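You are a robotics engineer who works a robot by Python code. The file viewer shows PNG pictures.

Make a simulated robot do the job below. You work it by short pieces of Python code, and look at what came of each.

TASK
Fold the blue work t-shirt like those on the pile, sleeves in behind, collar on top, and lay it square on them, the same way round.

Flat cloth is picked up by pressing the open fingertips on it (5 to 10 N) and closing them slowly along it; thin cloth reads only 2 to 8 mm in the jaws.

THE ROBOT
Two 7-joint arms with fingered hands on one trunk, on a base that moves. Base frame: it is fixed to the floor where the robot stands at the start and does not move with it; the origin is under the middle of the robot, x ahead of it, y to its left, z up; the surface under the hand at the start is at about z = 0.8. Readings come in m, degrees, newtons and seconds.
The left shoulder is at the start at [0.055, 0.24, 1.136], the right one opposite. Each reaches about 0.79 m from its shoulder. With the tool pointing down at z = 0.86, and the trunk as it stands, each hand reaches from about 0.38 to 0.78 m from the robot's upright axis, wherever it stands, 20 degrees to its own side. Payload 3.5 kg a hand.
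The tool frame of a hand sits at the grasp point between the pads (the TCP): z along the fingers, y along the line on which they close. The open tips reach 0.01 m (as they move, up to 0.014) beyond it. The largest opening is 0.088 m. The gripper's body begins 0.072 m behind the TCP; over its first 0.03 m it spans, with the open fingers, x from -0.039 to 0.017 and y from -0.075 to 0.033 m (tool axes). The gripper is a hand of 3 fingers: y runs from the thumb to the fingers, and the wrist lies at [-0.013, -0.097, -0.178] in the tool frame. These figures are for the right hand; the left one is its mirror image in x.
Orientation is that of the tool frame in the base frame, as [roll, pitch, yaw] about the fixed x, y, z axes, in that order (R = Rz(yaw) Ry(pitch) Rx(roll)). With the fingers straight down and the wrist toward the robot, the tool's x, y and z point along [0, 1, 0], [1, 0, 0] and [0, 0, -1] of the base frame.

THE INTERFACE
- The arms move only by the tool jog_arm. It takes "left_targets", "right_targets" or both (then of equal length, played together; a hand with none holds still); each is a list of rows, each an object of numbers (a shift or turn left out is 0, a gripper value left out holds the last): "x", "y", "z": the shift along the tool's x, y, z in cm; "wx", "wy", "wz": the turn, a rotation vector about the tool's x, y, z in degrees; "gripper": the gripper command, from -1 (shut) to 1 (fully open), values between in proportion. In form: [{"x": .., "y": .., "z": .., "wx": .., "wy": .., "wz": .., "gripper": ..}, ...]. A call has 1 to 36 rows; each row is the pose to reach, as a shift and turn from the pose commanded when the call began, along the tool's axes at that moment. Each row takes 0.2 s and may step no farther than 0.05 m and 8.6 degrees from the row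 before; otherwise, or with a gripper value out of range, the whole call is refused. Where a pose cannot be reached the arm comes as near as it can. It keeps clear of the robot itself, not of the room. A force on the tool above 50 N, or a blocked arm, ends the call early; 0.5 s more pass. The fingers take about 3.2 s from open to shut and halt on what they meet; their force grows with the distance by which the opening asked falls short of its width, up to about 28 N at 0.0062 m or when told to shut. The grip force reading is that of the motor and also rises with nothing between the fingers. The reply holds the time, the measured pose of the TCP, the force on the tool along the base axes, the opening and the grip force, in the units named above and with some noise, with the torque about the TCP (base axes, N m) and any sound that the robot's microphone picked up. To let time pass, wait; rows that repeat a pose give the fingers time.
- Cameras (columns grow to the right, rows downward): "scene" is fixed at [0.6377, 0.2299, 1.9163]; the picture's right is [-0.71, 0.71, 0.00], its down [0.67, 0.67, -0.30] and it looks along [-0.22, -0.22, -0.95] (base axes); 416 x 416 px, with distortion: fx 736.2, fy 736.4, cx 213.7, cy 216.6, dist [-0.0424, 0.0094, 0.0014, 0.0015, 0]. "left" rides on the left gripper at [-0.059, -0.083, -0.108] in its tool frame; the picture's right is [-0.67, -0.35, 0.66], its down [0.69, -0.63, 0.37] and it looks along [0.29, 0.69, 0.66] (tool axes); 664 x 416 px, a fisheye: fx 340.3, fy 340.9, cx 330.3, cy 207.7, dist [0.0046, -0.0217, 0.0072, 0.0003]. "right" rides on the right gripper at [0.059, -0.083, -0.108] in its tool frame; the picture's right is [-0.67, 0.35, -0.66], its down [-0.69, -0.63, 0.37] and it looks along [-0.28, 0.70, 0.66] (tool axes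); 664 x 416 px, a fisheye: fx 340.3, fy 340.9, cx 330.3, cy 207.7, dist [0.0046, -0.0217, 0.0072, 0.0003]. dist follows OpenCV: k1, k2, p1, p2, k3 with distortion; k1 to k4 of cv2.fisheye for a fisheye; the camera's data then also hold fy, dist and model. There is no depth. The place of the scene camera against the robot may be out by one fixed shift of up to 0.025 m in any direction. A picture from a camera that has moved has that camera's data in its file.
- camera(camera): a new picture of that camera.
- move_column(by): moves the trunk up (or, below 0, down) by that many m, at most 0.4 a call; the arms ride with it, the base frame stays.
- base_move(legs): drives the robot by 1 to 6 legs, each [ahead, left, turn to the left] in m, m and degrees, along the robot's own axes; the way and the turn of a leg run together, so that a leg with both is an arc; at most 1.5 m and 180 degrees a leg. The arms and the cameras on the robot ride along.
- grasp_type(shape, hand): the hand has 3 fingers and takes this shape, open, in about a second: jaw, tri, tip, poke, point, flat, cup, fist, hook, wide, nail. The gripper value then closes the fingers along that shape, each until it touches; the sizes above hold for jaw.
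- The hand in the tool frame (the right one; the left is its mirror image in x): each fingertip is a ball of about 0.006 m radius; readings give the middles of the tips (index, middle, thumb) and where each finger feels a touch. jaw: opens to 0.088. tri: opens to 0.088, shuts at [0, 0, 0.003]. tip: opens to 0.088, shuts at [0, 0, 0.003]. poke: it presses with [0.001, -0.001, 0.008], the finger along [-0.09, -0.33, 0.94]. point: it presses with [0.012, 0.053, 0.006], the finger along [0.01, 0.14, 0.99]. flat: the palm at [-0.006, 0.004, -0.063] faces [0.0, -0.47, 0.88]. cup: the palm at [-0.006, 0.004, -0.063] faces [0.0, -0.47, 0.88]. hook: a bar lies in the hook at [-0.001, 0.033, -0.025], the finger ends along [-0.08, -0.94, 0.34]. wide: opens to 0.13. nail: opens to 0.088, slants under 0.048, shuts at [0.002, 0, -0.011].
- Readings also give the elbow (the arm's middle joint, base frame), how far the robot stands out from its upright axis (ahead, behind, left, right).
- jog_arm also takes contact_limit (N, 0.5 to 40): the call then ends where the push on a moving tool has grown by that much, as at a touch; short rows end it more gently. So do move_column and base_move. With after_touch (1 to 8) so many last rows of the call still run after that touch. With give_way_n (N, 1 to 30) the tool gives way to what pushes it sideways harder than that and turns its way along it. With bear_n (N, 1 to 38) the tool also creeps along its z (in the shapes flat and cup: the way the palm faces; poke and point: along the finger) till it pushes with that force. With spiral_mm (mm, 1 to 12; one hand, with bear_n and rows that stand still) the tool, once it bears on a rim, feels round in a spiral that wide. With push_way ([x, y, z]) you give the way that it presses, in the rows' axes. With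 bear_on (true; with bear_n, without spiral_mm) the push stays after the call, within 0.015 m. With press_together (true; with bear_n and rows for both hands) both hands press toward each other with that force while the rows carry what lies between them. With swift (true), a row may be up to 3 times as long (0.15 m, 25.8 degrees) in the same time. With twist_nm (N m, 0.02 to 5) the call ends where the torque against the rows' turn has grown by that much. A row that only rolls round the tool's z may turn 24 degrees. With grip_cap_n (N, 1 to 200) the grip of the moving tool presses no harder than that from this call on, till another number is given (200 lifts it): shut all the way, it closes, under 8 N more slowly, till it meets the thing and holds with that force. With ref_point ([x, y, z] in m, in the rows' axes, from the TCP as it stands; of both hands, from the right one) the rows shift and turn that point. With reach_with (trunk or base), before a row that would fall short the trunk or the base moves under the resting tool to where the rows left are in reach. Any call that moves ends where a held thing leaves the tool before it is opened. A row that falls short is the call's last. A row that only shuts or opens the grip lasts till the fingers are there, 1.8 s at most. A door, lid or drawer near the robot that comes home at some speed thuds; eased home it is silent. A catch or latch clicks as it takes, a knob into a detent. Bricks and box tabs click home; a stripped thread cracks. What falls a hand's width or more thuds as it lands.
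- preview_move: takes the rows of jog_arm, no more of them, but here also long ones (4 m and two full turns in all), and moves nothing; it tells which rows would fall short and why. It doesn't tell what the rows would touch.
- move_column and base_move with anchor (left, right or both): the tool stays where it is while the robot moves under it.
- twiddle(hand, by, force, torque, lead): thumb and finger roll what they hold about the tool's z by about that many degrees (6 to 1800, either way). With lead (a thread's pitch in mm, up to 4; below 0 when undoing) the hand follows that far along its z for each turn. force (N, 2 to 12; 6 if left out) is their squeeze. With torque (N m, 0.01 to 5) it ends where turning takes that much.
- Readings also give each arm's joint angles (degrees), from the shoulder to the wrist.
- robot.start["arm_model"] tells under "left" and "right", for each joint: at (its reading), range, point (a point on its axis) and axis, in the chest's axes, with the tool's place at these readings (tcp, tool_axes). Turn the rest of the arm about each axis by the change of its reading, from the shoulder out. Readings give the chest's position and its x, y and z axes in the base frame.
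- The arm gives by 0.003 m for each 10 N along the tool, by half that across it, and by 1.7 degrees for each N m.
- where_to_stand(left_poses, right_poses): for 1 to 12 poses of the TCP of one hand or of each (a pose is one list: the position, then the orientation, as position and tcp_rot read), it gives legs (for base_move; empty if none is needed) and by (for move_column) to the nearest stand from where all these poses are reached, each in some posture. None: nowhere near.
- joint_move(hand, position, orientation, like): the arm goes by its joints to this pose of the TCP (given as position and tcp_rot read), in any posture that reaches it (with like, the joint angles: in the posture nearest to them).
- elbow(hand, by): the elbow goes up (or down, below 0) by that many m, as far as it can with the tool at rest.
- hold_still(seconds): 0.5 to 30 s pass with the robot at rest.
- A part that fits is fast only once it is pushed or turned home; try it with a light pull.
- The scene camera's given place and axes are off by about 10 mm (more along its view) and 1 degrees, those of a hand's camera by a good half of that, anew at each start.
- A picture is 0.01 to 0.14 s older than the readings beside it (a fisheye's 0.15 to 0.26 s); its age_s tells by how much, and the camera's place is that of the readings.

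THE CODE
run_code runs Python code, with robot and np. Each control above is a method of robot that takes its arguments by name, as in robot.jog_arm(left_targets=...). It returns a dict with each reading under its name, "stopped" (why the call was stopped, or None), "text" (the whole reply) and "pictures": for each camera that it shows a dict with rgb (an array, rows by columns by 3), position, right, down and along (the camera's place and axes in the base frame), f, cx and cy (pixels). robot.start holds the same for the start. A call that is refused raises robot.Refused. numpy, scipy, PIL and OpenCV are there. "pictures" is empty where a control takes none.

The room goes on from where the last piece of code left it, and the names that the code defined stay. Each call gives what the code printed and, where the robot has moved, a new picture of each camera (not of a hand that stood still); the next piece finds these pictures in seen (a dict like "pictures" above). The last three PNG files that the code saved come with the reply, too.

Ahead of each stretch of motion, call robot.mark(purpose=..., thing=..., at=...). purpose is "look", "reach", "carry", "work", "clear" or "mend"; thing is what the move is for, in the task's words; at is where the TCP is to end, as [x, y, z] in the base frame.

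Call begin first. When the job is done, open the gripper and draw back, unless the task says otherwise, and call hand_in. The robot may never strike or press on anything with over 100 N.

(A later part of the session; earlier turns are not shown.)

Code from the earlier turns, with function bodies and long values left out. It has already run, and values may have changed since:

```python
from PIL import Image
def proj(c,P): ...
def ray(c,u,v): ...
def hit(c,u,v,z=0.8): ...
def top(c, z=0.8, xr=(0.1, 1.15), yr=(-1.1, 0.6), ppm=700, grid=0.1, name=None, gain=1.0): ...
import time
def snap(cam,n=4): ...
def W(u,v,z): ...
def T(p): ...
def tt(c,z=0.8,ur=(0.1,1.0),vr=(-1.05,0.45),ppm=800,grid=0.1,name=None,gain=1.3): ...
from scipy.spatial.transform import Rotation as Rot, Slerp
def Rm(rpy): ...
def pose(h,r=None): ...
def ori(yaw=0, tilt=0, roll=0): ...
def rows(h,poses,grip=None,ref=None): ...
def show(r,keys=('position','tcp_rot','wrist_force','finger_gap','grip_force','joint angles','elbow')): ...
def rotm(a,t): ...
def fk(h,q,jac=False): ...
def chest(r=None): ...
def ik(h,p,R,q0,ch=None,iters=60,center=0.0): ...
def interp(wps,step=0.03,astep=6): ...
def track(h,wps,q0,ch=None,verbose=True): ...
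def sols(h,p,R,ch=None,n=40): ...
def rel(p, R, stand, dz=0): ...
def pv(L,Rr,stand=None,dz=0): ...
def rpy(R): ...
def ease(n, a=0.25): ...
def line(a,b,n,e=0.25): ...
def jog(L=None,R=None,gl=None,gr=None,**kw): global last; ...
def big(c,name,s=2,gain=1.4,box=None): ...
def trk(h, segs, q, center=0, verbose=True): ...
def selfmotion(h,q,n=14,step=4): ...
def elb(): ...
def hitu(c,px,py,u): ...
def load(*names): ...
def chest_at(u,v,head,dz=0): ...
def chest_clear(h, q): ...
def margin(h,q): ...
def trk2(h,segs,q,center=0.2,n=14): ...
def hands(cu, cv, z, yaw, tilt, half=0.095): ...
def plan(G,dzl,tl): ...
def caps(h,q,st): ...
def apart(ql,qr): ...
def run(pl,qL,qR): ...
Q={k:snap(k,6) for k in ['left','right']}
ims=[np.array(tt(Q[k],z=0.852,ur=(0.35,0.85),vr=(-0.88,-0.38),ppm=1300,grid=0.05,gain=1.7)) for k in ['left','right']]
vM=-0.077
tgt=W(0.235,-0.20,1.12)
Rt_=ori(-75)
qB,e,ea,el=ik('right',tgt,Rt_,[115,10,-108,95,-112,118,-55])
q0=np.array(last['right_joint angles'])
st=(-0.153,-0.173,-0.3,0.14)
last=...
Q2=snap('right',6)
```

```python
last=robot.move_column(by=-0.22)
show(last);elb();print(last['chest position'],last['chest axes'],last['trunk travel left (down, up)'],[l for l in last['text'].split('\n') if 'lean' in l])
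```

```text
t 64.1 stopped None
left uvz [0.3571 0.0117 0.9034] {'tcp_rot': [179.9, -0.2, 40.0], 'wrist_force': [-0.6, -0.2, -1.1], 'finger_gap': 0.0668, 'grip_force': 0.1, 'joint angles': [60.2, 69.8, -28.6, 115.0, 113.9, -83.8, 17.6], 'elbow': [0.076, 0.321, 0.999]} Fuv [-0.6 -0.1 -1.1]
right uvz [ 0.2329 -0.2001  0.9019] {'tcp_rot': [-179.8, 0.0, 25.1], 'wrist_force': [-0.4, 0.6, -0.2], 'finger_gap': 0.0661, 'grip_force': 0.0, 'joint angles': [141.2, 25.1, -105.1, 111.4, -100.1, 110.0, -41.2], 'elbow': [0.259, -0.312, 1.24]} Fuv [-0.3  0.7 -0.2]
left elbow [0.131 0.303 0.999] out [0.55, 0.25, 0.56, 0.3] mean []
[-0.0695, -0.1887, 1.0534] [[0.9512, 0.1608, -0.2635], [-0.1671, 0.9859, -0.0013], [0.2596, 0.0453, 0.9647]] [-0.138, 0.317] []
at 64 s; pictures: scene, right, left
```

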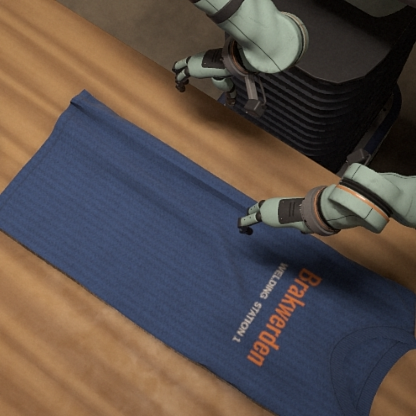

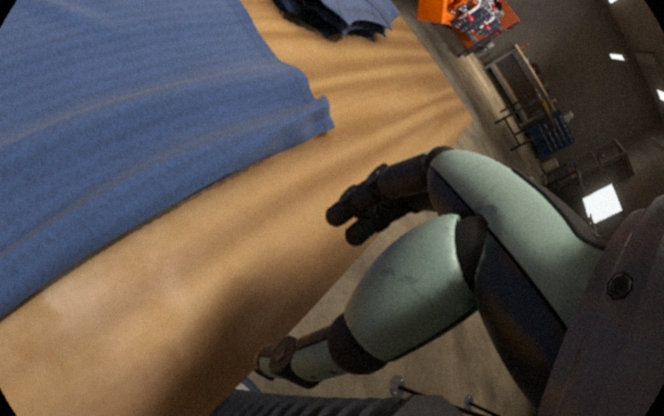

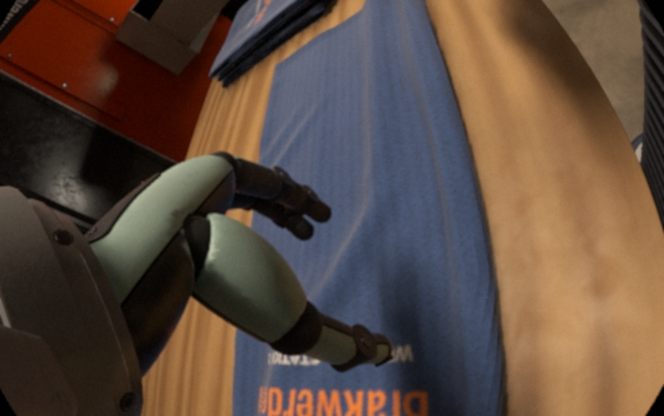

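```python
def chest_at(u,v,head,dz=0):
    Rz=Rot.from_euler('z',head+10,degrees=True).as_matrix()
    xs=[-0.218,-0.088,0,0.14,0.236]
    pitch=np.interp(dz,xs,[25,15.3,8.6,1.6,0]);cx=np.interp(dz,xs,[0.10,0.051,0.0137,-0.0203,-0.028])
    return W(u,v,0)+Rz@np.array([cx,0,1.1411+dz]),Rz@Rot.from_euler('y',pitch,degrees=True).as_matrix()
hf=0.098;cu=0.447
def full(G,Pl,Pb):
    return [(hands(cu,vM,0.86,-90,0,hf),G),(hands(cu,vM,0.815,-90,0,hf),G),(hands(cu,vM,0.95,-90,0,hf),G),(hands(0.455,vM-0.015,1.06,-84,5,hf),G),(hands(0.46,vM-0.04,1.13,-64,15,hf),G),(hands(0.455,G[1]+0.02,1.165,-34,28,hf),G),(hands(G[0]+0.47,G[1],1.17,-3,35,hf),G),
        (hands(Pl[0]+0.47,Pl[1],1.17,-4,35,hf),Pl),(hands(Pb[0]+0.47,Pb[1],1.14,-4,30,hf),Pb),(hands(0.6,-0.618,1.02,-4,12,hf),Pb),(hands(0.68,-0.622,0.945,-4,5,hf),Pb),(hands(0.745,-0.626,0.885,-4,0,hf),Pb),(hands(0.77,-0.628,0.885,-4,0,hf),Pb),(hands(0.76,-0.628,0.96,-4,10,hf),Pb)]
def pvp(pl):
    L=[rel(*a[0],s) for a,s in pl];R=[rel(*a[1],s) for a,s in pl]
    return pv(L,R)
for sv in (-0.173,-0.13):
    for su in (-0.05,-0.02):
        G=(su,sv,-0.3,-0.088)
        print(su,sv,pvp(full(G,(-0.10,-0.60,-1,-0.088),(0.0,-0.60,-1,-0.088))))
G=(-0.03,-0.173,-0.3,-0.088)
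pl=full(G,(-0.10,-0.60,-1,-0.088),(0.0,-0.60,-1,-0.088))
run(pl,last['left_joint angles'],last['right_joint angles'])
```

```text
-0.05 -0.173 left hand would fall short: row 9, 10 (row 9: the arm would meet the other arm; short by 0.02 m and 3.0 degrees; another posture of the arm reaches the last pose; with reach_with the robot looks for a place from which the rows are in reach)
right hand would fall short: row 1, 3, 4, 5, 6, 7, 8, 9 (row 1: the arm would meet the robot's body; short by 0.01 m and 1.0 degrees; another posture of the arm reaches the last pose; with reach_with the robot looks for a place from which the rows are in reach)
-0.02 -0.173 left hand would fall short: row 9, 10 (row 9: the arm would meet the other arm; short by 0.02 m and 3.0 degrees; another posture of the arm reaches the last pose; with reach_with the robot looks for a place from which the rows are in reach)
right hand would fall short: row 3, 4, 5, 6, 7, 8, 9 (row 3: the arm would meet the robot's body; short by 0.067 m and 0.0 degrees; another posture of the arm reaches the last pose; with reach_with the robot looks for a place from which the rows are in reach)
-0.05 -0.13 every row is in reach
-0.02 -0.13 every row is in reach
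start [ 74.  44. -38.  83. 123. -97. -15.] [ 137.   -0. -105.   76.  -94.  119.  -41.] 0.0 0.0
left
   [ 0.55 -0.08  0.82] [ 69.  42. -38.  81. 118. -94. -20.] err 0.000 margin 41 clear 0.21 elbow [0.33 0.19 0.94] maxv 0.19
   [ 0.55 -0.08  0.95] [  84.   47.  -38.   81.  133. -104.   -7.] err 0.000 margin 31 clear 0.21 elbow [0.35 0.19 1.02] maxv 0.19
   [ 0.55 -0.08  1.06] [  96.   49.  -37.   75.  140. -107.    1.] err 0.000 margin 24 clear 0.21 elbow [0.36 0.18 1.08] maxv 0.19
   [ 0.55 -0.07  1.13] [ 97.  57. -33.  86. 128. -93.  18.] err 0.000 margin 25 clear 0.21 elbow [0.34 0.22 1.1 ] maxv 0.22
   [ 0.51 -0.07  1.16] [ 98.  69. -34. 115.  98. -82.  63.] err 0.000 margin 29 clear 0.22 elbow [0.3  0.26 1.12] maxv 0.26
   [ 0.45 -0.08  1.17] [ 124.   68.  -57.  133.  101. -122.  127.] err 0.000 margin 11 clear 0.16 elbow [0.29 0.23 1.21] maxv 0.26
   [ 0.38 -0.5   1.17] [ 124.   70.  -57.  134.  101. -119.  125.] err 0.000 margin 10 clear 0.16 elbow [ 0.22 -0.2   1.21] maxv 0.20
   [ 0.48 -0.5   1.14] [ 122.   70.  -59.  134.  102. -118.  126.] err 0.000 margin 10 clear 0.15 elbow [ 0.32 -0.19  1.2 ] maxv -0.19
   [ 0.61 -0.52  1.02] [ 104.   56.  -62.  106.   88. -100.  101.] err 0.000 margin 11 clear 0.16 elbow [ 0.38 -0.23  1.12] maxv -0.20
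   [ 0.69 -0.52  0.94] [ 99.  45. -64.  81.  81. -88.  83.] err 0.000 margin 39 clear 0.20 elbow [ 0.4  -0.28  1.07] maxv -0.24
   [ 0.75 -0.53  0.88] [ 98.  30. -63.  49.  80. -76.  61.] err 0.000 margin 47 clear 0.17 elbow [ 0.42 -0.35  1.05] maxv -0.28
   [ 0.78 -0.53  0.88] [102.  22. -62.  29.  81. -70.  48.] err 0.000 margin 27 clear 0.15 elbow [ 0.42 -0.4   1.05] maxv -0.35
   [ 0.77 -0.53  0.96] [102.  34. -63.  55.  75. -75.  65.] err 0.000 margin 30 clear 0.15 elbow [ 0.42 -0.34  1.07] maxv -0.34
right
   [ 0.35 -0.08  0.82] [ 131.   -4. -107.   74.  -96.  115.  -37.] err 0.000 margin 19 clear 0.06 elbow [ 0.32 -0.23  1.14] maxv -0.23
   [ 0.35 -0.08  0.95] [ 147.    5. -103.   75.  -92.  128.  -52.] err 0.000 margin 20 clear 0.06 elbow [ 0.28 -0.25  1.23] maxv -0.23
   [ 0.36 -0.1   1.06] [ 163.    9. -112.   72.  -95.  143.  -83.] err 0.000 margin 7 clear 0.06 elbow [ 0.23 -0.25  1.29] maxv -0.25
   [ 0.37 -0.16  1.13] [ 168.   21. -107.   85. -118.  149. -106.] err 0.000 margin 2 clear 0.08 elbow [ 0.21 -0.31  1.33] maxv -0.25
   [ 0.4  -0.23  1.16] [ 168.   44. -101.  114. -134.  133. -109.] err 0.000 margin 2 clear 0.11 elbow [ 0.21 -0.43  1.35] maxv -0.32
   [ 0.43 -0.27  1.17] [ 157.   69.  -94.  133. -145.  104. -112.] err 0.000 margin 2 clear 0.15 elbow [ 0.22 -0.56  1.29] maxv -0.43
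   [ 0.36 -0.7   1.17] [ 156.   68.  -93.  132. -145.  106. -112.] err 0.000 margin 11 clear 0.15 elbow [ 0.15 -0.98  1.3 ] maxv -0.59
   [ 0.46 -0.7   1.14] [ 153.   67.  -92.  133. -143.  105. -111.] err 0.000 margin 11 clear 0.14 elbow [ 0.26 -0.98  1.29] maxv -0.98
   [ 0.59 -0.72  1.02] [ 130.   61.  -96.  109. -137.   83. -117.] err 0.000 margin 12 clear 0.15 elbow [ 0.33 -0.97  1.21] maxv -0.97
   [ 0.67 -0.72  0.94] [ 119.   51.  -97.   86. -130.   71. -126.] err 0.000 margin 27 clear 0.18 elbow [ 0.37 -0.94  1.16] maxv -0.94
   [ 0.74 -0.72  0.88] [ 110.   38.  -95.   57. -118.   64. -142.] err 0.000 margin 30 clear 0.17 elbow [ 0.4  -0.89  1.11] maxv -0.89
   [ 0.76 -0.73  0.88] [ 109.   32.  -95.   43. -113.   62. -152.] err 0.000 margin 20 clear 0.16 elbow [ 0.41 -0.86  1.09] maxv -0.86
   [ 0.75 -0.73  0.96] [ 118.   42.  -98.   63. -123.   61. -135.] err 0.000 margin 22 clear 0.16 elbow [ 0.39 -0.89  1.15] maxv -0.86
apart [0.023 0.023 0.024 0.025 0.021 0.021 0.028 0.028 0.028 0.028 0.028 0.028
 0.028]
at 64 s; pictures: scene
```

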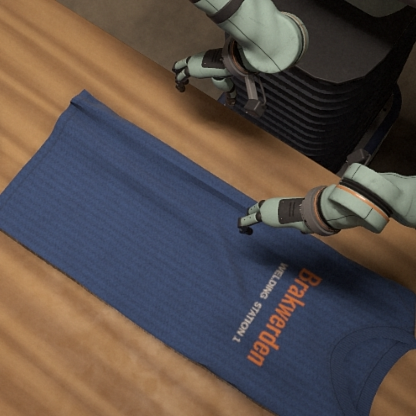

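```python
def full(G,Pl,Pb,off):
    return [(hands(cu,vM,0.86,-90,0,hf),G),(hands(cu,vM,0.815,-90,0,hf),G),(hands(cu,vM,0.95,-90,0,hf),G),(hands(0.455,vM-0.025,1.06,-85,5,hf),G),(hands(0.465,vM-0.08,1.135,-68,15,hf),G),(hands(0.465,G[1]-off-0.02,1.165,-36,28,hf),G),(hands(G[0]+0.49,G[1]-off,1.17,-4,35,hf),G),
        (hands(Pl[0]+0.49,Pl[1]-off,1.17,-4,35,hf),Pl),(hands(Pb[0]+0.49,Pb[1]-off,1.13,-4,30,hf),Pb),(hands(0.6,-0.618,1.02,-4,12,hf),Pb),(hands(0.68,-0.622,0.945,-4,5,hf),Pb),(hands(0.745,-0.626,0.885,-4,0,hf),Pb),(hands(0.765,-0.628,0.885,-4,0,hf),Pb),(hands(0.76,-0.628,0.96,-4,10,hf),Pb)]
for sv,off in ((-0.125,0.06),(-0.115,0.07)):
    G=(-0.035,sv,-0.3,-0.088);pl=full(G,(-0.12,-0.60+off,-0.3,-0.088),(0.0,-0.607+off,-0.3,-0.088),off)
    print(sv,off,pvp(pl))
    qL,e,ea,_=ik('left',*pl[0][0][0],last['left_joint angles'],chest_at(*G))
    trk2('left',[(a[0][0],a[0][1],s) for a,s in pl],qL)
```

```text
-0.125 0.06 left hand would fall short: row 13 (row 13: the arm is stretched; short by 0.006 m and 0.0 degrees; another posture of the arm reaches the last pose; with reach_with the robot looks for a place from which the rows are in reach)
   [ 0.55 -0.08  0.82] [ 73.  35. -40.  77. 114. -92. -18.] err 0.000 margin 45 clear 0.20 elbow [0.34 0.2  0.94] maxv 0.20
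   [ 0.55 -0.08  0.95] [  87.   40.  -40.   78.  129. -102.   -5.] err 0.000 margin 35 clear 0.20 elbow [0.36 0.2  1.02] maxv 0.20
   [ 0.55 -0.09  1.06] [ 100.   40.  -38.   70.  135. -105.    2.] err 0.000 margin 29 clear 0.19 elbow [0.37 0.18 1.08] maxv 0.20
   [ 0.56 -0.12  1.14] [104.  42. -36.  76. 122. -92.  18.] err 0.000 margin 30 clear 0.18 elbow [0.37 0.19 1.11] maxv 0.19
   [ 0.52 -0.13  1.16] [106.  52. -43. 106.  89. -85.  69.] err 0.000 margin 38 clear 0.19 elbow [0.35 0.23 1.13] maxv 0.23
   [ 0.46 -0.09  1.17] [ 127.   56.  -62.  124.   97. -123.  129.] err 0.000 margin 20 clear 0.17 elbow [0.32 0.22 1.21] maxv 0.23
   [ 0.38 -0.5   1.17] [ 127.   57.  -63.  124.   97. -122.  129.] err 0.000 margin 20 clear 0.17 elbow [ 0.23 -0.19  1.22] maxv 0.19
   [ 0.5  -0.51  1.13] [ 125.   57.  -66.  126.   97. -120.  131.] err 0.000 margin 18 clear 0.16 elbow [ 0.35 -0.2   1.21] maxv -0.19
   [ 0.61 -0.52  1.02] [ 109.   47.  -66.  100.   87. -102.  106.] err 0.000 margin 19 clear 0.17 elbow [ 0.4  -0.23  1.12] maxv -0.20
   [ 0.69 -0.52  0.94] [103.  36. -66.  74.  81. -88.  85.] err 0.000 margin 45 clear 0.17 elbow [ 0.41 -0.27  1.08] maxv -0.23
   [ 0.75 -0.53  0.88] [103.  19. -65.  36.  80. -74.  59.] err 0.000 margin 34 clear 0.14 elbow [ 0.41 -0.36  1.05] maxv -0.27
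   [ 0.77 -0.53  0.88] [109.   6. -69.   5.  90. -64.  39.] err 0.008 margin 3 clear 0.12 elbow [ 0.39 -0.43  1.06] maxv -0.36
   [ 0.77 -0.53  0.96] [111.  25. -77.  44.  83. -68.  66.] err 0.004 margin 8 clear 0.12 elbow [ 0.41 -0.34  1.1 ] maxv -0.34
-0.115 0.07 left hand would fall short: row 13 (row 13: the arm is stretched; short by 0.01 m and 0.0 degrees; another posture of the arm reaches the last pose; with reach_with the robot looks for a place from which the rows are in reach)
   [ 0.55 -0.08  0.82] [ 74.  34. -41.  77. 114. -91. -17.] err 0.000 margin 46 clear 0.20 elbow [0.34 0.2  0.94] maxv 0.21
   [ 0.55 -0.08  0.95] [  88.   39.  -40.   77.  128. -102.   -5.] err 0.000 margin 36 clear 0.20 elbow [0.37 0.2  1.02] maxv 0.21
   [ 0.55 -0.09  1.06] [ 100.   39.  -38.   69.  134. -105.    3.] err 0.000 margin 30 clear 0.18 elbow [0.37 0.18 1.08] maxv 0.20
   [ 0.56 -0.12  1.14] [104.  41. -36.  75. 121. -91.  18.] err 0.000 margin 31 clear 0.18 elbow [0.37 0.19 1.11] maxv 0.19
   [ 0.52 -0.13  1.16] [107.  50. -43. 105.  88. -86.  70.] err 0.000 margin 39 clear 0.18 elbow [0.35 0.23 1.13] maxv 0.23
   [ 0.46 -0.09  1.17] [ 127.   54.  -63.  123.   97. -123.  130.] err 0.000 margin 21 clear 0.17 elbow [0.32 0.22 1.22] maxv 0.23
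   [ 0.38 -0.5   1.17] [ 128.   55.  -64.  123.   97. -122.  130.] err 0.000 margin 21 clear 0.17 elbow [ 0.23 -0.19  1.22] maxv 0.19
   [ 0.5  -0.51  1.13] [ 126.   55.  -66.  125.   98. -120.  132.] err 0.000 margin 19 clear 0.16 elbow [ 0.36 -0.2   1.21] maxv -0.19
   [ 0.61 -0.52  1.02] [ 110.   45.  -67.   99.   87. -102.  106.] err 0.000 margin 21 clear 0.17 elbow [ 0.4  -0.23  1.13] maxv -0.20
   [ 0.69 -0.52  0.94] [103.  34. -67.  73.  81. -88.  86.] err 0.000 margin 47 clear 0.17 elbow [ 0.41 -0.27  1.08] maxv -0.23
   [ 0.75 -0.53  0.88] [104.  16. -65.  32.  80. -73.  58.] err 0.000 margin 30 clear 0.14 elbow [ 0.41 -0.36  1.05] maxv -0.27
   [ 0.77 -0.53  0.88] [109.   4. -69.   4.  89. -64.  40.] err 0.012 margin 2 clear 0.11 elbow [ 0.39 -0.43  1.06] maxv -0.36
   [ 0.77 -0.53  0.96] [111.  23. -77.  42.  83. -68.  66.] err 0.009 margin 2 clear 0.11 elbow [ 0.41 -0.34  1.1 ] maxv -0.34
at 64 s; pictures: scene
```

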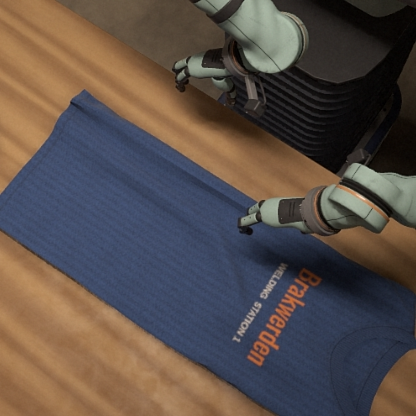

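```python
n=8
hl,hr=hands(cu-0.118,vM-0.053,0.865,-90,0,hf)
L=line(pose('left'),hl,n);R=line(pose('right'),hr,n)
s=pv(L,R);print(s)
if 'every row' in s:
    jog(L,R);elb()
    if T(last['left_elbow'])[1]<0.21:
        last=robot.base_move(legs=[[0.118,0.054,0]])
        show(last);elb();print(last['robot x, y, heading'],[l for l in last['text'].split('\n') if 'lean' in l or 'bump' in l])
```

```text
every row is in reach
t 67.1 stopped None
left uvz [ 0.4276 -0.1302  0.8637] {'tcp_rot': [179.8, 0.0, 9.9], 'wrist_force': [-2.1, 1.2, -1.4], 'finger_gap': 0.0668, 'grip_force': 0.2, 'joint angles': [78.0, 37.8, -40.7, 80.0, 119.3, -94.9, -11.7], 'elbow': [0.203, 0.193, 0.969]} Fuv [-1.9  1.5 -1.4]
right uvz [ 0.2337 -0.1307  0.863 ] {'tcp_rot': [179.9, 0.2, 10.0], 'wrist_force': [0.2, 1.0, -0.8], 'finger_gap': 0.0661, 'grip_force': 0.0, 'joint angles': [132.3, 10.5, -101.5, 90.2, -100.9, 119.8, -36.2], 'elbow': [0.262, -0.248, 1.175]} Fuv [ 0.4  1.  -0.8]
wall 2.3
left joints allow a turn about the tool's z of: [50.0, -60.0]
right joints allow a turn about the tool's z of: [180.0, -260.0]
stops so far: 1
left elbow [0.233 0.155 0.969] out [0.65, 0.25, 0.41, 0.31] mean []
t 70.0 stopped None
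left uvz [ 0.5479 -0.0764  0.8639] {'tcp_rot': [179.8, 0.0, 9.9], 'wrist_force': [-1.1, 0.5, -0.8], 'finger_gap': 0.0668, 'grip_force': 0.1, 'joint angles': [77.9, 37.8, -40.7, 80.1, 119.2, -94.8, -11.7], 'elbow': [0.311, 0.267, 0.969]} Fuv [-1.   0.7 -0.8]
right uvz [ 0.3539 -0.0766  0.8631] {'tcp_rot': [179.8, 0.2, 10.1], 'wrist_force': [0.7, 1.6, -1.2], 'finger_gap': 0.0661, 'grip_force': 0.1, 'joint angles': [123.6, 11.6, -92.7, 90.3, -117.7, 134.1, -40.7], 'elbow': [0.391, -0.186, 1.138]} Fuv [ 1.   1.5 -1.2]
left elbow [0.353 0.209 0.969] out [0.65, 0.26, 0.41, 0.31] mean []
[-0.0125, -0.127, 9.6] []
at 70 s; pictures: scene, right, left
```

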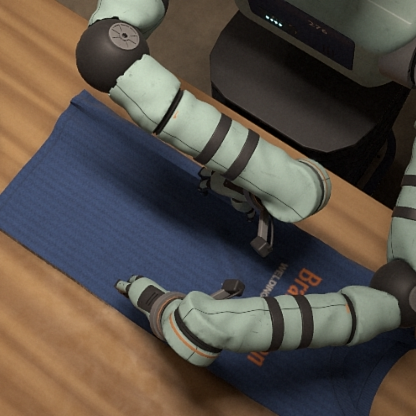

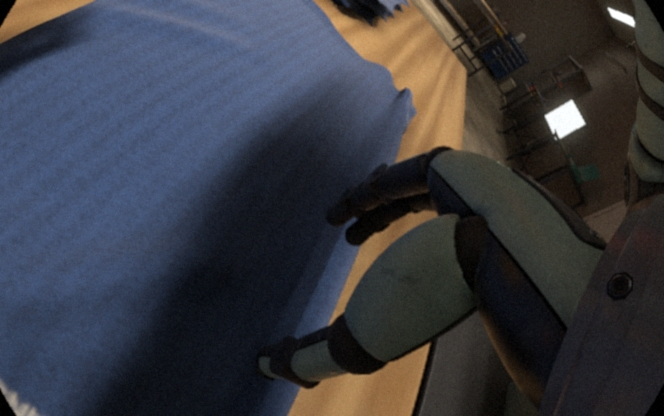

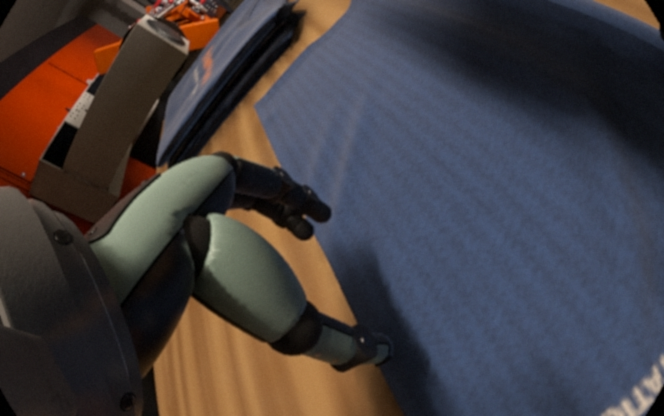

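```python
Q={k:snap(k,3) for k in ['left','right']}
ims=[np.array(tt(Q[k],z=0.806,ur=(0.25,0.65),vr=(-0.3,0.1),ppm=1500,grid=0.05,gain=2.0)) for k in ['left','right']]
Image.fromarray(np.hstack(ims)).save('a.png')
def stand(): 
    b=last['robot x, y, heading'];t=T([b[0],b[1],0]);return (t[0],t[1],b[2]-10,-0.088)
G=stand();print(G)
print(pvp(full(G,(-0.12,-0.56,G[2],-0.088),(0.0,-0.57,G[2],-0.088),0.045)))
```

```text
(np.float64(-0.03436341547635275), np.float64(-0.12289998241171379), -0.40000000000000036, -0.088)
every row is in reach
at 70 s; pictures: scene, a.png
```

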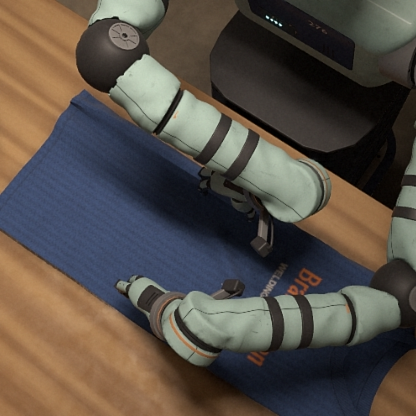

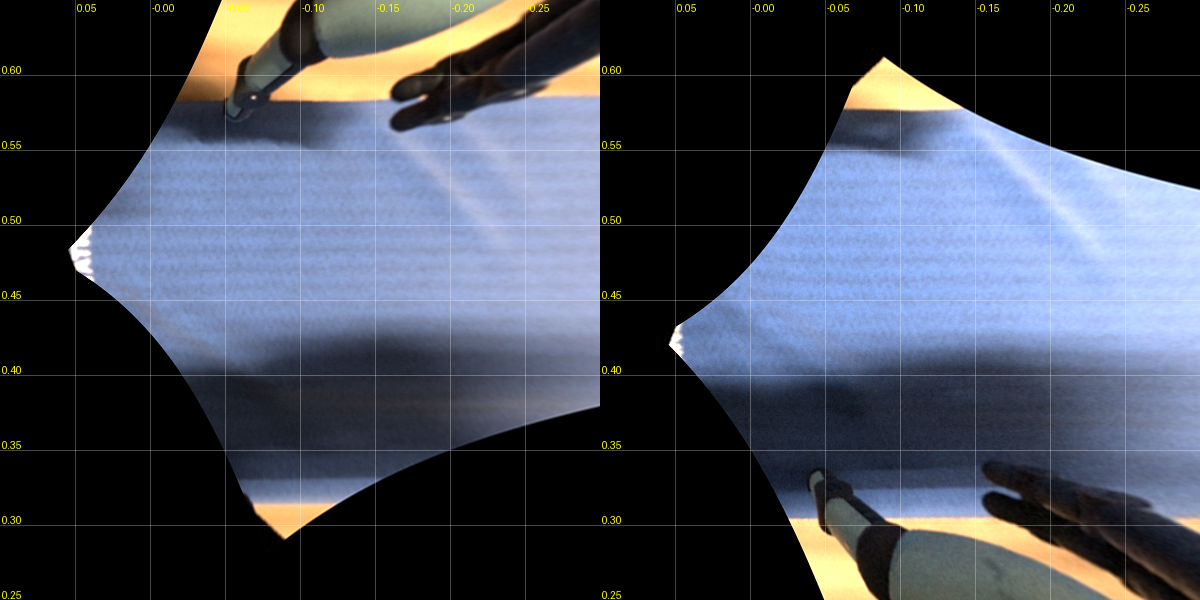

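```python
n=4
L=line(pose('left'),(W(0.543,-0.075,0.826),ori(-89)),n);R=line(pose('right'),(W(0.347,-0.079,0.826),ori(-89)),n)
s=pv(L,R);print(s)
assert 'every row' in s
jog(L,R)
robot.mark(purpose="work",thing="pinch the blue work t-shirt at its middle",at=W(0.543,-0.075,0.813).tolist())
gs=[0.55]*8+[0.35,0.15,-0.05,-0.25,-0.45,-0.65,-1,-1,-1]
dz=[0.4,0.7]+[0.7]*(len(gs)-2)
rw=[dict(z=d,gripper=g) for d,g in zip(dz,gs)]
t0=time.time()
last=robot.jog_arm(left_targets=rw,right_targets=rw,bear_n=8)
print(last['text'],time.time()-t0)
```

```text
every row is in reach
t 71.3 stopped None
left uvz [ 0.5429 -0.0751  0.8261] {'tcp_rot': [179.9, -0.2, 10.9], 'wrist_force': [0.5, 0.0, -1.3], 'finger_gap': 0.0668, 'grip_force': 0.1, 'joint angles': [73.3, 37.1, -41.0, 81.6, 114.3, -91.1, -13.7], 'elbow': [0.301, 0.269, 0.946]} Fuv [ 0.5 -0.1 -1.3]
right uvz [ 0.3471 -0.0786  0.8258] {'tcp_rot': [180.0, -0.1, 11.0], 'wrist_force': [0.6, -0.4, -0.8], 'finger_gap': 0.0661, 'grip_force': 0.0, 'joint angles': [119.1, 9.8, -94.2, 91.4, -119.8, 130.6, -36.3], 'elbow': [0.395, -0.183, 1.111]} Fuv [ 0.5 -0.5 -0.8]
wall 8.7
left joints allow a turn about the tool's z of: [50.0, -60.0]
right joints allow a turn about the tool's z of: [200.0, -240.0]
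stops so far: 1
t: 78.4
left_position: [0.5478, 0.0194, 0.8126]
left_tcp_rot: [179.8, -0.1, 11.0]
left_wrist_force: [1.2, -1.3, 8.7]
left_mean force: [0.04, -0.44, 7.59]
left_ft_torque: [-0.23, -0.19, 0.06]
left_finger_gap: 0.0118
left_grip_force: 27.9
left_shape: jaw
left_fingertips: [[-0.0052, 0.0096, 0.0021], [0.009, 0.0114, 0.0017], [-0.0007, -0.0057, -0.0006]]
left_joint angles: [72.1, 36.2, -41.1, 80.3, 113.0, -90.0, -15.6]
left_elbow: [0.299, 0.266, 0.938]
right_position: [0.3553, -0.0179, 0.8129]
right_tcp_rot: [-180.0, -0.3, 11.0]
right_wrist_force: [1.1, 0.4, 8.7]
right_mean force: [0.28, -0.46, 7.7]
right_ft_torque: [0.03, -0.11, -0.23]
right_finger_gap: 0.0106
right_grip_force: 28.1
right_shape: jaw
right_fingertips: [[0.0037, 0.0119, 0.003], [-0.0096, 0.0107, 0.002], [0.0008, -0.0077, 0.0012]]
right_joint angles: [117.6, 9.0, -95.3, 90.7, -120.3, 129.2, -35.4]
right_elbow: [0.396, -0.181, 1.102]
left joints allow a turn about the tool's z of: [50.0, -60.0]
right joints allow a turn about the tool's z of: [200.0, -260.0]
trunk travel left (down, up): [-0.138, 0.316]
robot x, y, heading: [-0.0125, -0.127, 9.6]
stands out: [0.64, 0.26, 0.41, 0.31]
chest position: [0.0395, -0.1159, 1.0538]
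chest axes: [[0.9512, 0.162, -0.2626], [-0.1681, 0.9858, -0.0005], [0.2588, 0.0446, 0.9649]]
stops so far: 1 212.35790014266968
at 78 s; pictures: scene, right, left
```

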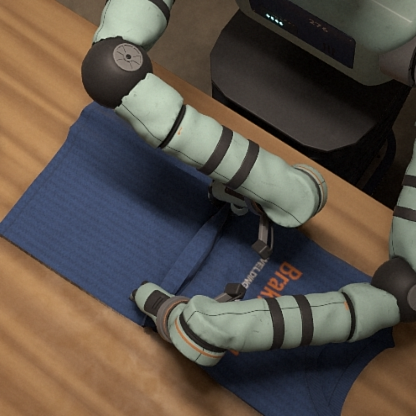

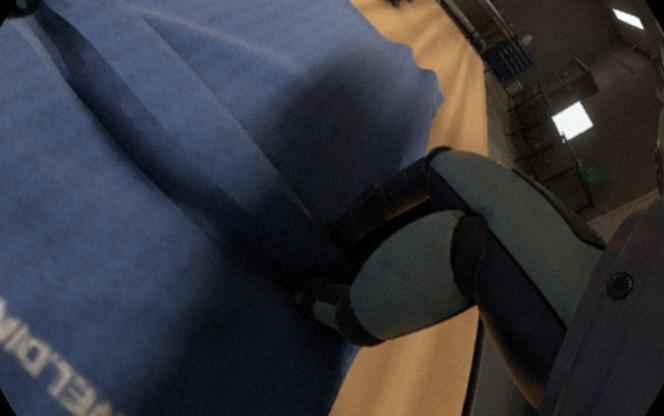

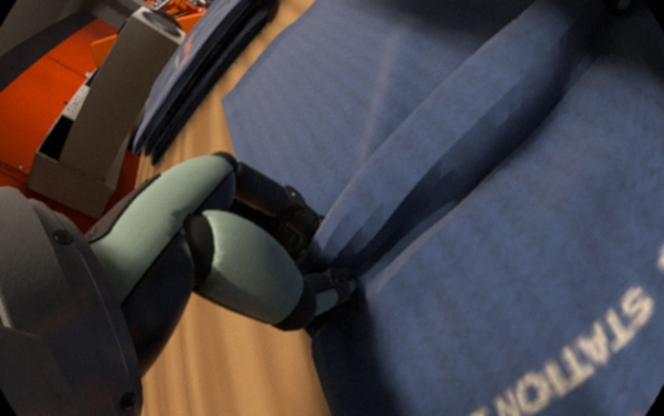

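```python
robot.mark(purpose="work",thing="fold the blue work t-shirt in half, collar outward",at=W(0.55,-0.09,1.06).tolist())
hf=0.101
def cpath(keys,n,e=0.2):
    # keys: rows of (cu,cv,z,yaw,tilt,half); smooth path through them, evenly paced
    from scipy.interpolate import PchipInterpolator
    K=np.array(keys,float);w=np.array([1,1,1,0.0035,0.002,1])
    s=np.r_[0,np.cumsum(np.linalg.norm(np.diff(K,axis=0)*w,axis=1))];f=PchipInterpolator(s/s[-1],K)
    X=f(ease(n,e));H=[hands(*x) for x in X]
    return [h[0] for h in H],[h[1] for h in H]
L,R=cpath([(0.445,-0.077,0.813,-89,0,0.098),(0.446,-0.078,0.90,-89,0,0.100),(0.449,-0.083,0.98,-88,1,hf),(0.455,-0.10,1.06,-85,5,hf)],14)
s=pv(L,R);print(s)
assert 'every row' in s
jog(L,R);elb()
Q={k:snap(k,3) for k in ['scene','left','right']}
big(Q['scene'],'a.png',2.5,1.9);big(Q['left'],'b.png',1.7,2.4);big(Q['right'],'c.png',1.7,2.4)
```

```text
every row is in reach
t 81.8 stopped None
left uvz [ 0.5563 -0.0911  1.0554] {'tcp_rot': [175.3, 0.1, 15.0], 'wrist_force': [-1.2, 0.9, -2.1], 'finger_gap': 0.0073, 'grip_force': 27.9, 'joint angles': [100.0, 41.0, -39.8, 71.5, 135.1, -103.6, 2.6], 'elbow': [0.334, 0.251, 1.084]} Fuv [-1.   1.1 -2.1]
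right uvz [ 0.3559 -0.1083  1.0568] {'tcp_rot': [174.9, 0.4, 14.8], 'wrist_force': [2.2, 1.0, -1.1], 'finger_gap': 0.0069, 'grip_force': 28.1, 'joint angles': [155.6, 22.4, -101.4, 87.9, -107.2, 148.4, -75.6], 'elbow': [0.308, -0.22, 1.294]} Fuv [ 2.3  0.6 -1.1]
wall 153.4
left joints allow a turn about the tool's z of: [40.0, -70.0]
right joints allow a turn about the tool's z of: [220.0, -150.0]
stops so far: 1
left elbow [0.373 0.189 1.084] out [0.64, 0.26, 0.39, 0.3] mean []
at 82 s; pictures: scene, right, left, a.png, b.png, c.png
```

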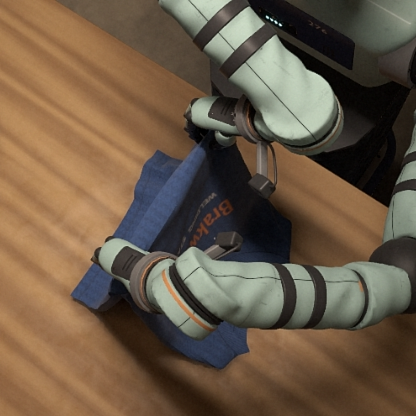

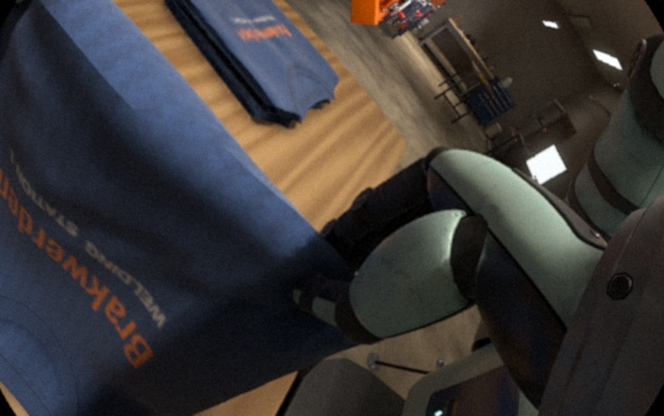

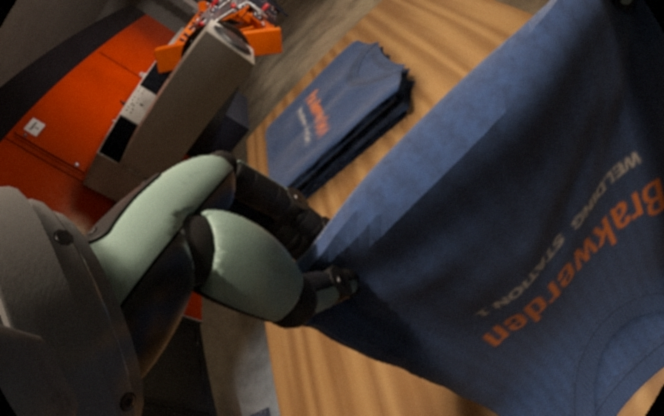

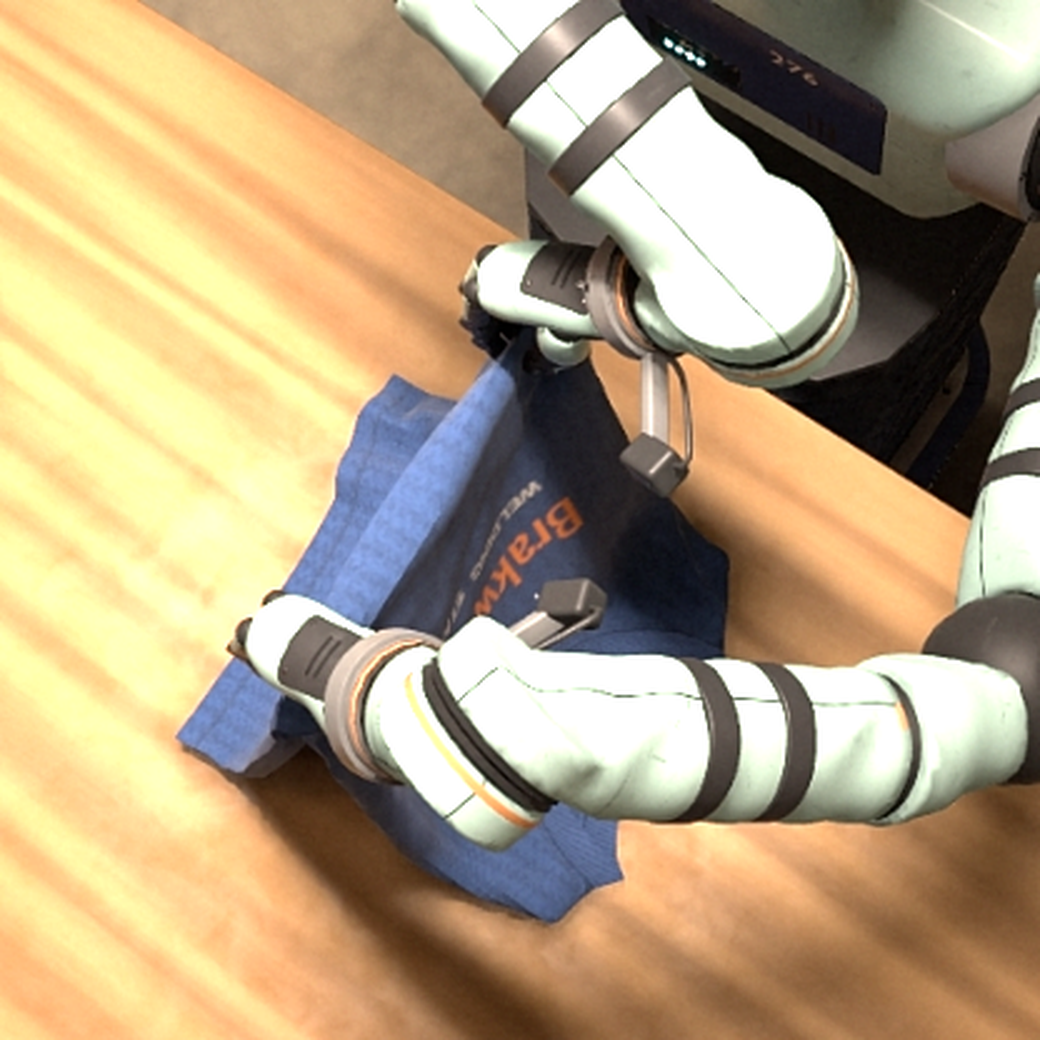

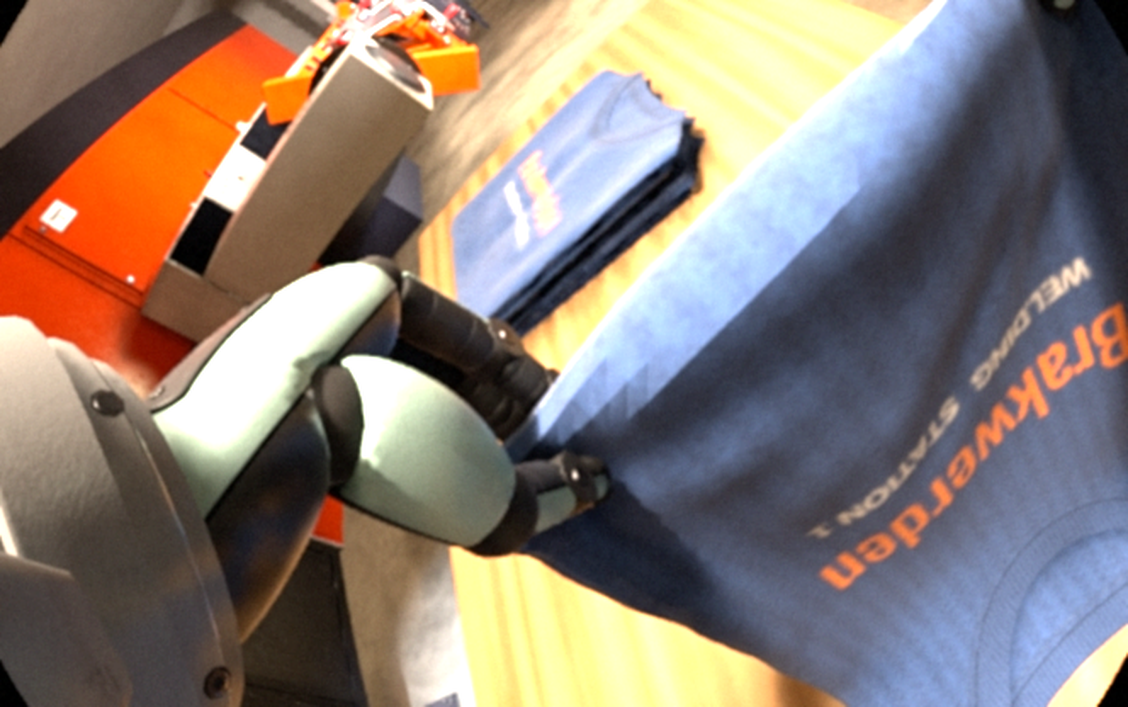

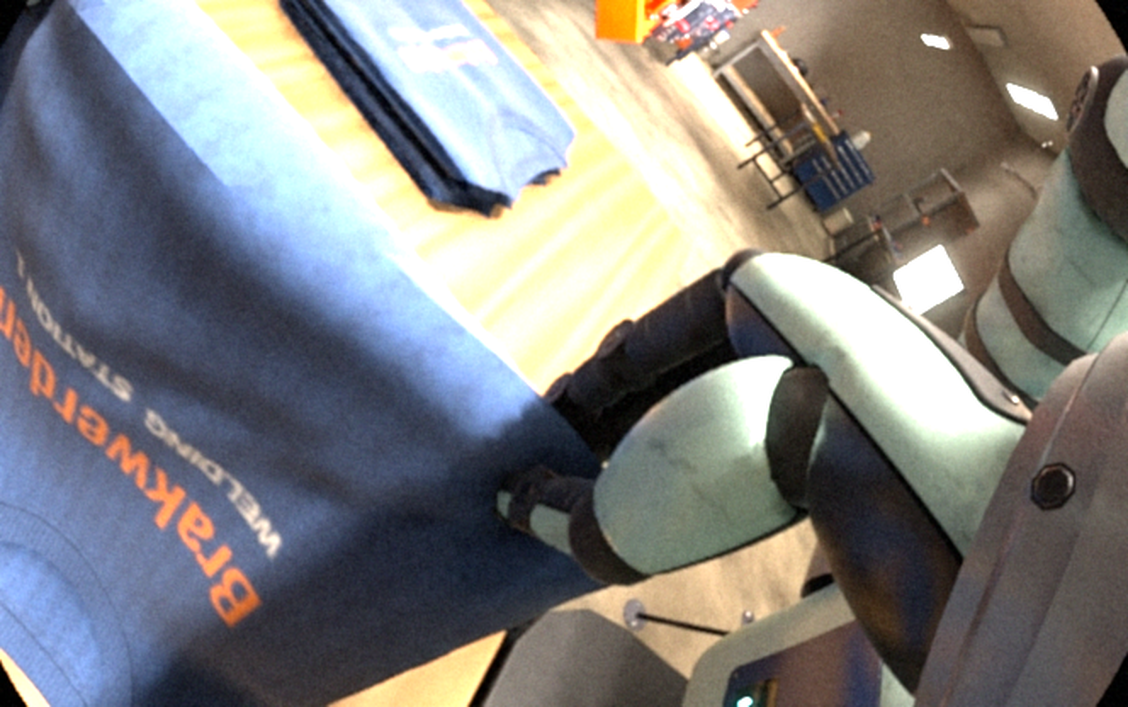

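```python
Q3=Q
robot.mark(purpose="carry",thing="folded blue work t-shirt to the pile",at=W(0.75,-0.53,0.885).tolist())
L,R=cpath([(0.456,-0.10,1.057,-85,5,hf),(0.465,-0.155,1.135,-69,14,hf),(0.466,-0.19,1.168,-37,27,hf),(0.456,-0.168,1.175,-4,34,hf)],22)
G=stand()
ext=full(G,(-0.12,-0.56,G[2],-0.088),(0.0,-0.57,G[2],-0.088),0.045)[7:]
s=pv(L+[rel(*a[0],st) for a,st in ext],R+[rel(*a[1],st) for a,st in ext]);print(s)
q=trk2('left',[pose('left')+(G,)]+[L[i]+(G,) for i in (5,10,15,21)],last['left_joint angles'],center=0.5)
if 'every row' in s:
    jog(L,R);elb()
```

```text
every row is in reach
   [ 0.56 -0.12  1.12] [105.  40. -37.  69. 128. -98.  11.] err 0.000 margin 29 clear 0.18 elbow [0.37 0.18 1.11] maxv 0.18
   [ 0.55 -0.12  1.16] [103.  48. -37.  90. 107. -84.  38.] err 0.000 margin 37 clear 0.18 elbow [0.36 0.21 1.11] maxv 0.21
   [ 0.51 -0.1   1.17] [109.  57. -45. 113.  88. -93.  84.] err 0.000 margin 31 clear 0.20 elbow [0.34 0.25 1.15] maxv 0.25
   [ 0.46 -0.07  1.18] [ 126.   60.  -61.  125.   98. -120.  126.] err 0.000 margin 19 clear 0.18 elbow [0.31 0.24 1.21] maxv 0.25
t 87.2 stopped None
left uvz [ 0.4634 -0.0687  1.1752] {'tcp_rot': [146.1, 0.1, 95.9], 'wrist_force': [1.7, -3.1, -2.1], 'finger_gap': 0.0063, 'grip_force': 28.2, 'joint angles': [128.6, 60.4, -62.4, 125.0, 99.0, -119.2, 126.7], 'elbow': [0.258, 0.289, 1.224]} Fuv [ 1.1 -3.3 -2.1]
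right uvz [ 0.4497 -0.2704  1.1741] {'tcp_rot': [145.8, 0.1, 96.2], 'wrist_force': [-0.5, 2.9, -2.1], 'finger_gap': 0.0025, 'grip_force': 27.9, 'joint angles': [153.9, 79.6, -92.9, 133.8, -144.3, 100.2, -119.2], 'elbow': [0.29, -0.508, 1.266]} Fuv [ 0.   2.9 -2.1]
wall 130.8
left joints allow a turn about the tool's z of: [140.0, -40.0]
right joints allow a turn about the tool's z of: [320.0, -50.0]
stops so far: 1
left elbow [0.304 0.24  1.224] out [0.52, 0.26, 0.43, 0.5] mean []
at 87 s; pictures: scene, right, left
```

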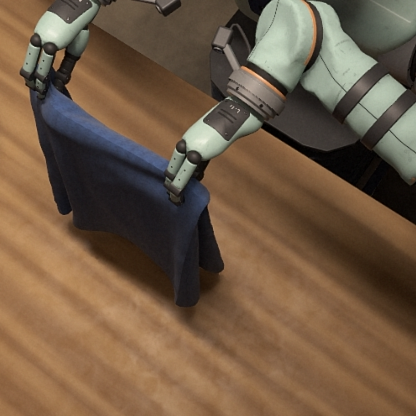

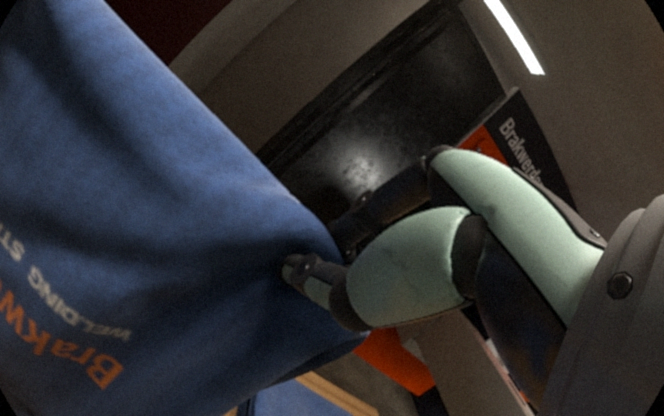

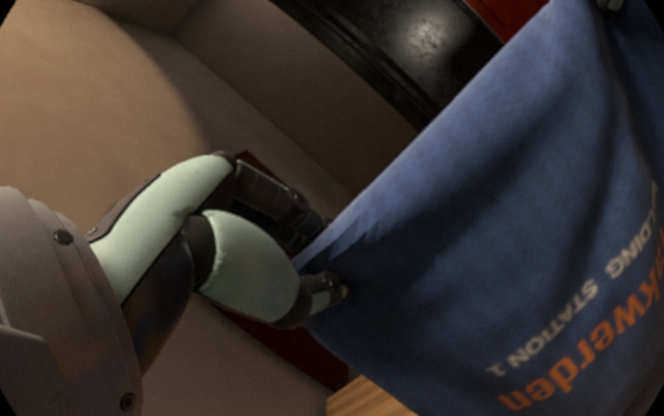

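```python
print(last['left_fingertips'],last['right_fingertips'])
Q={k:snap(k,4) for k in ['scene','left','right']}
big(Q['scene'],'a.png',4,2.6,(0,50,270,330));big(Q['left'],'b.png',3,2.6,(200,130,560,416));big(Q['right'],'c.png',3,2.4,(120,130,480,416))
c=Q['scene']
for nm,px in dict(hemL=(185,306),hemR=(62,214),shL=(217,271),mid=(120,235)).items():
    print(nm,[T(hit(c,*px,z)).round(3) for z in (0.84,0.87,0.90)])
```

```text
[[-0.0063, 0.0091, 0.0028], [0.0081, 0.0121, 0.0046], [0.004, -0.005, -0.0004]] [[0.0048, 0.011, 0.0051], [-0.007, 0.0058, 0.0016], [0.0118, -0.0041, 0.0003]]
hemL [array([ 0.524, -0.037,  0.84 ]), array([ 0.528, -0.033,  0.87 ]), array([ 0.532, -0.028,  0.9  ])]
hemR [array([ 0.516, -0.275,  0.84 ]), array([ 0.521, -0.265,  0.87 ]), array([ 0.525, -0.254,  0.9  ])]
shL [array([ 0.453, -0.028,  0.84 ]), array([ 0.459, -0.024,  0.87 ]), array([ 0.465, -0.02 ,  0.9  ])]
mid [array([ 0.492, -0.182,  0.84 ]), array([ 0.497, -0.173,  0.87 ]), array([ 0.502, -0.165,  0.9  ])]
at 88 s; pictures: a.png, b.png, c.png
```

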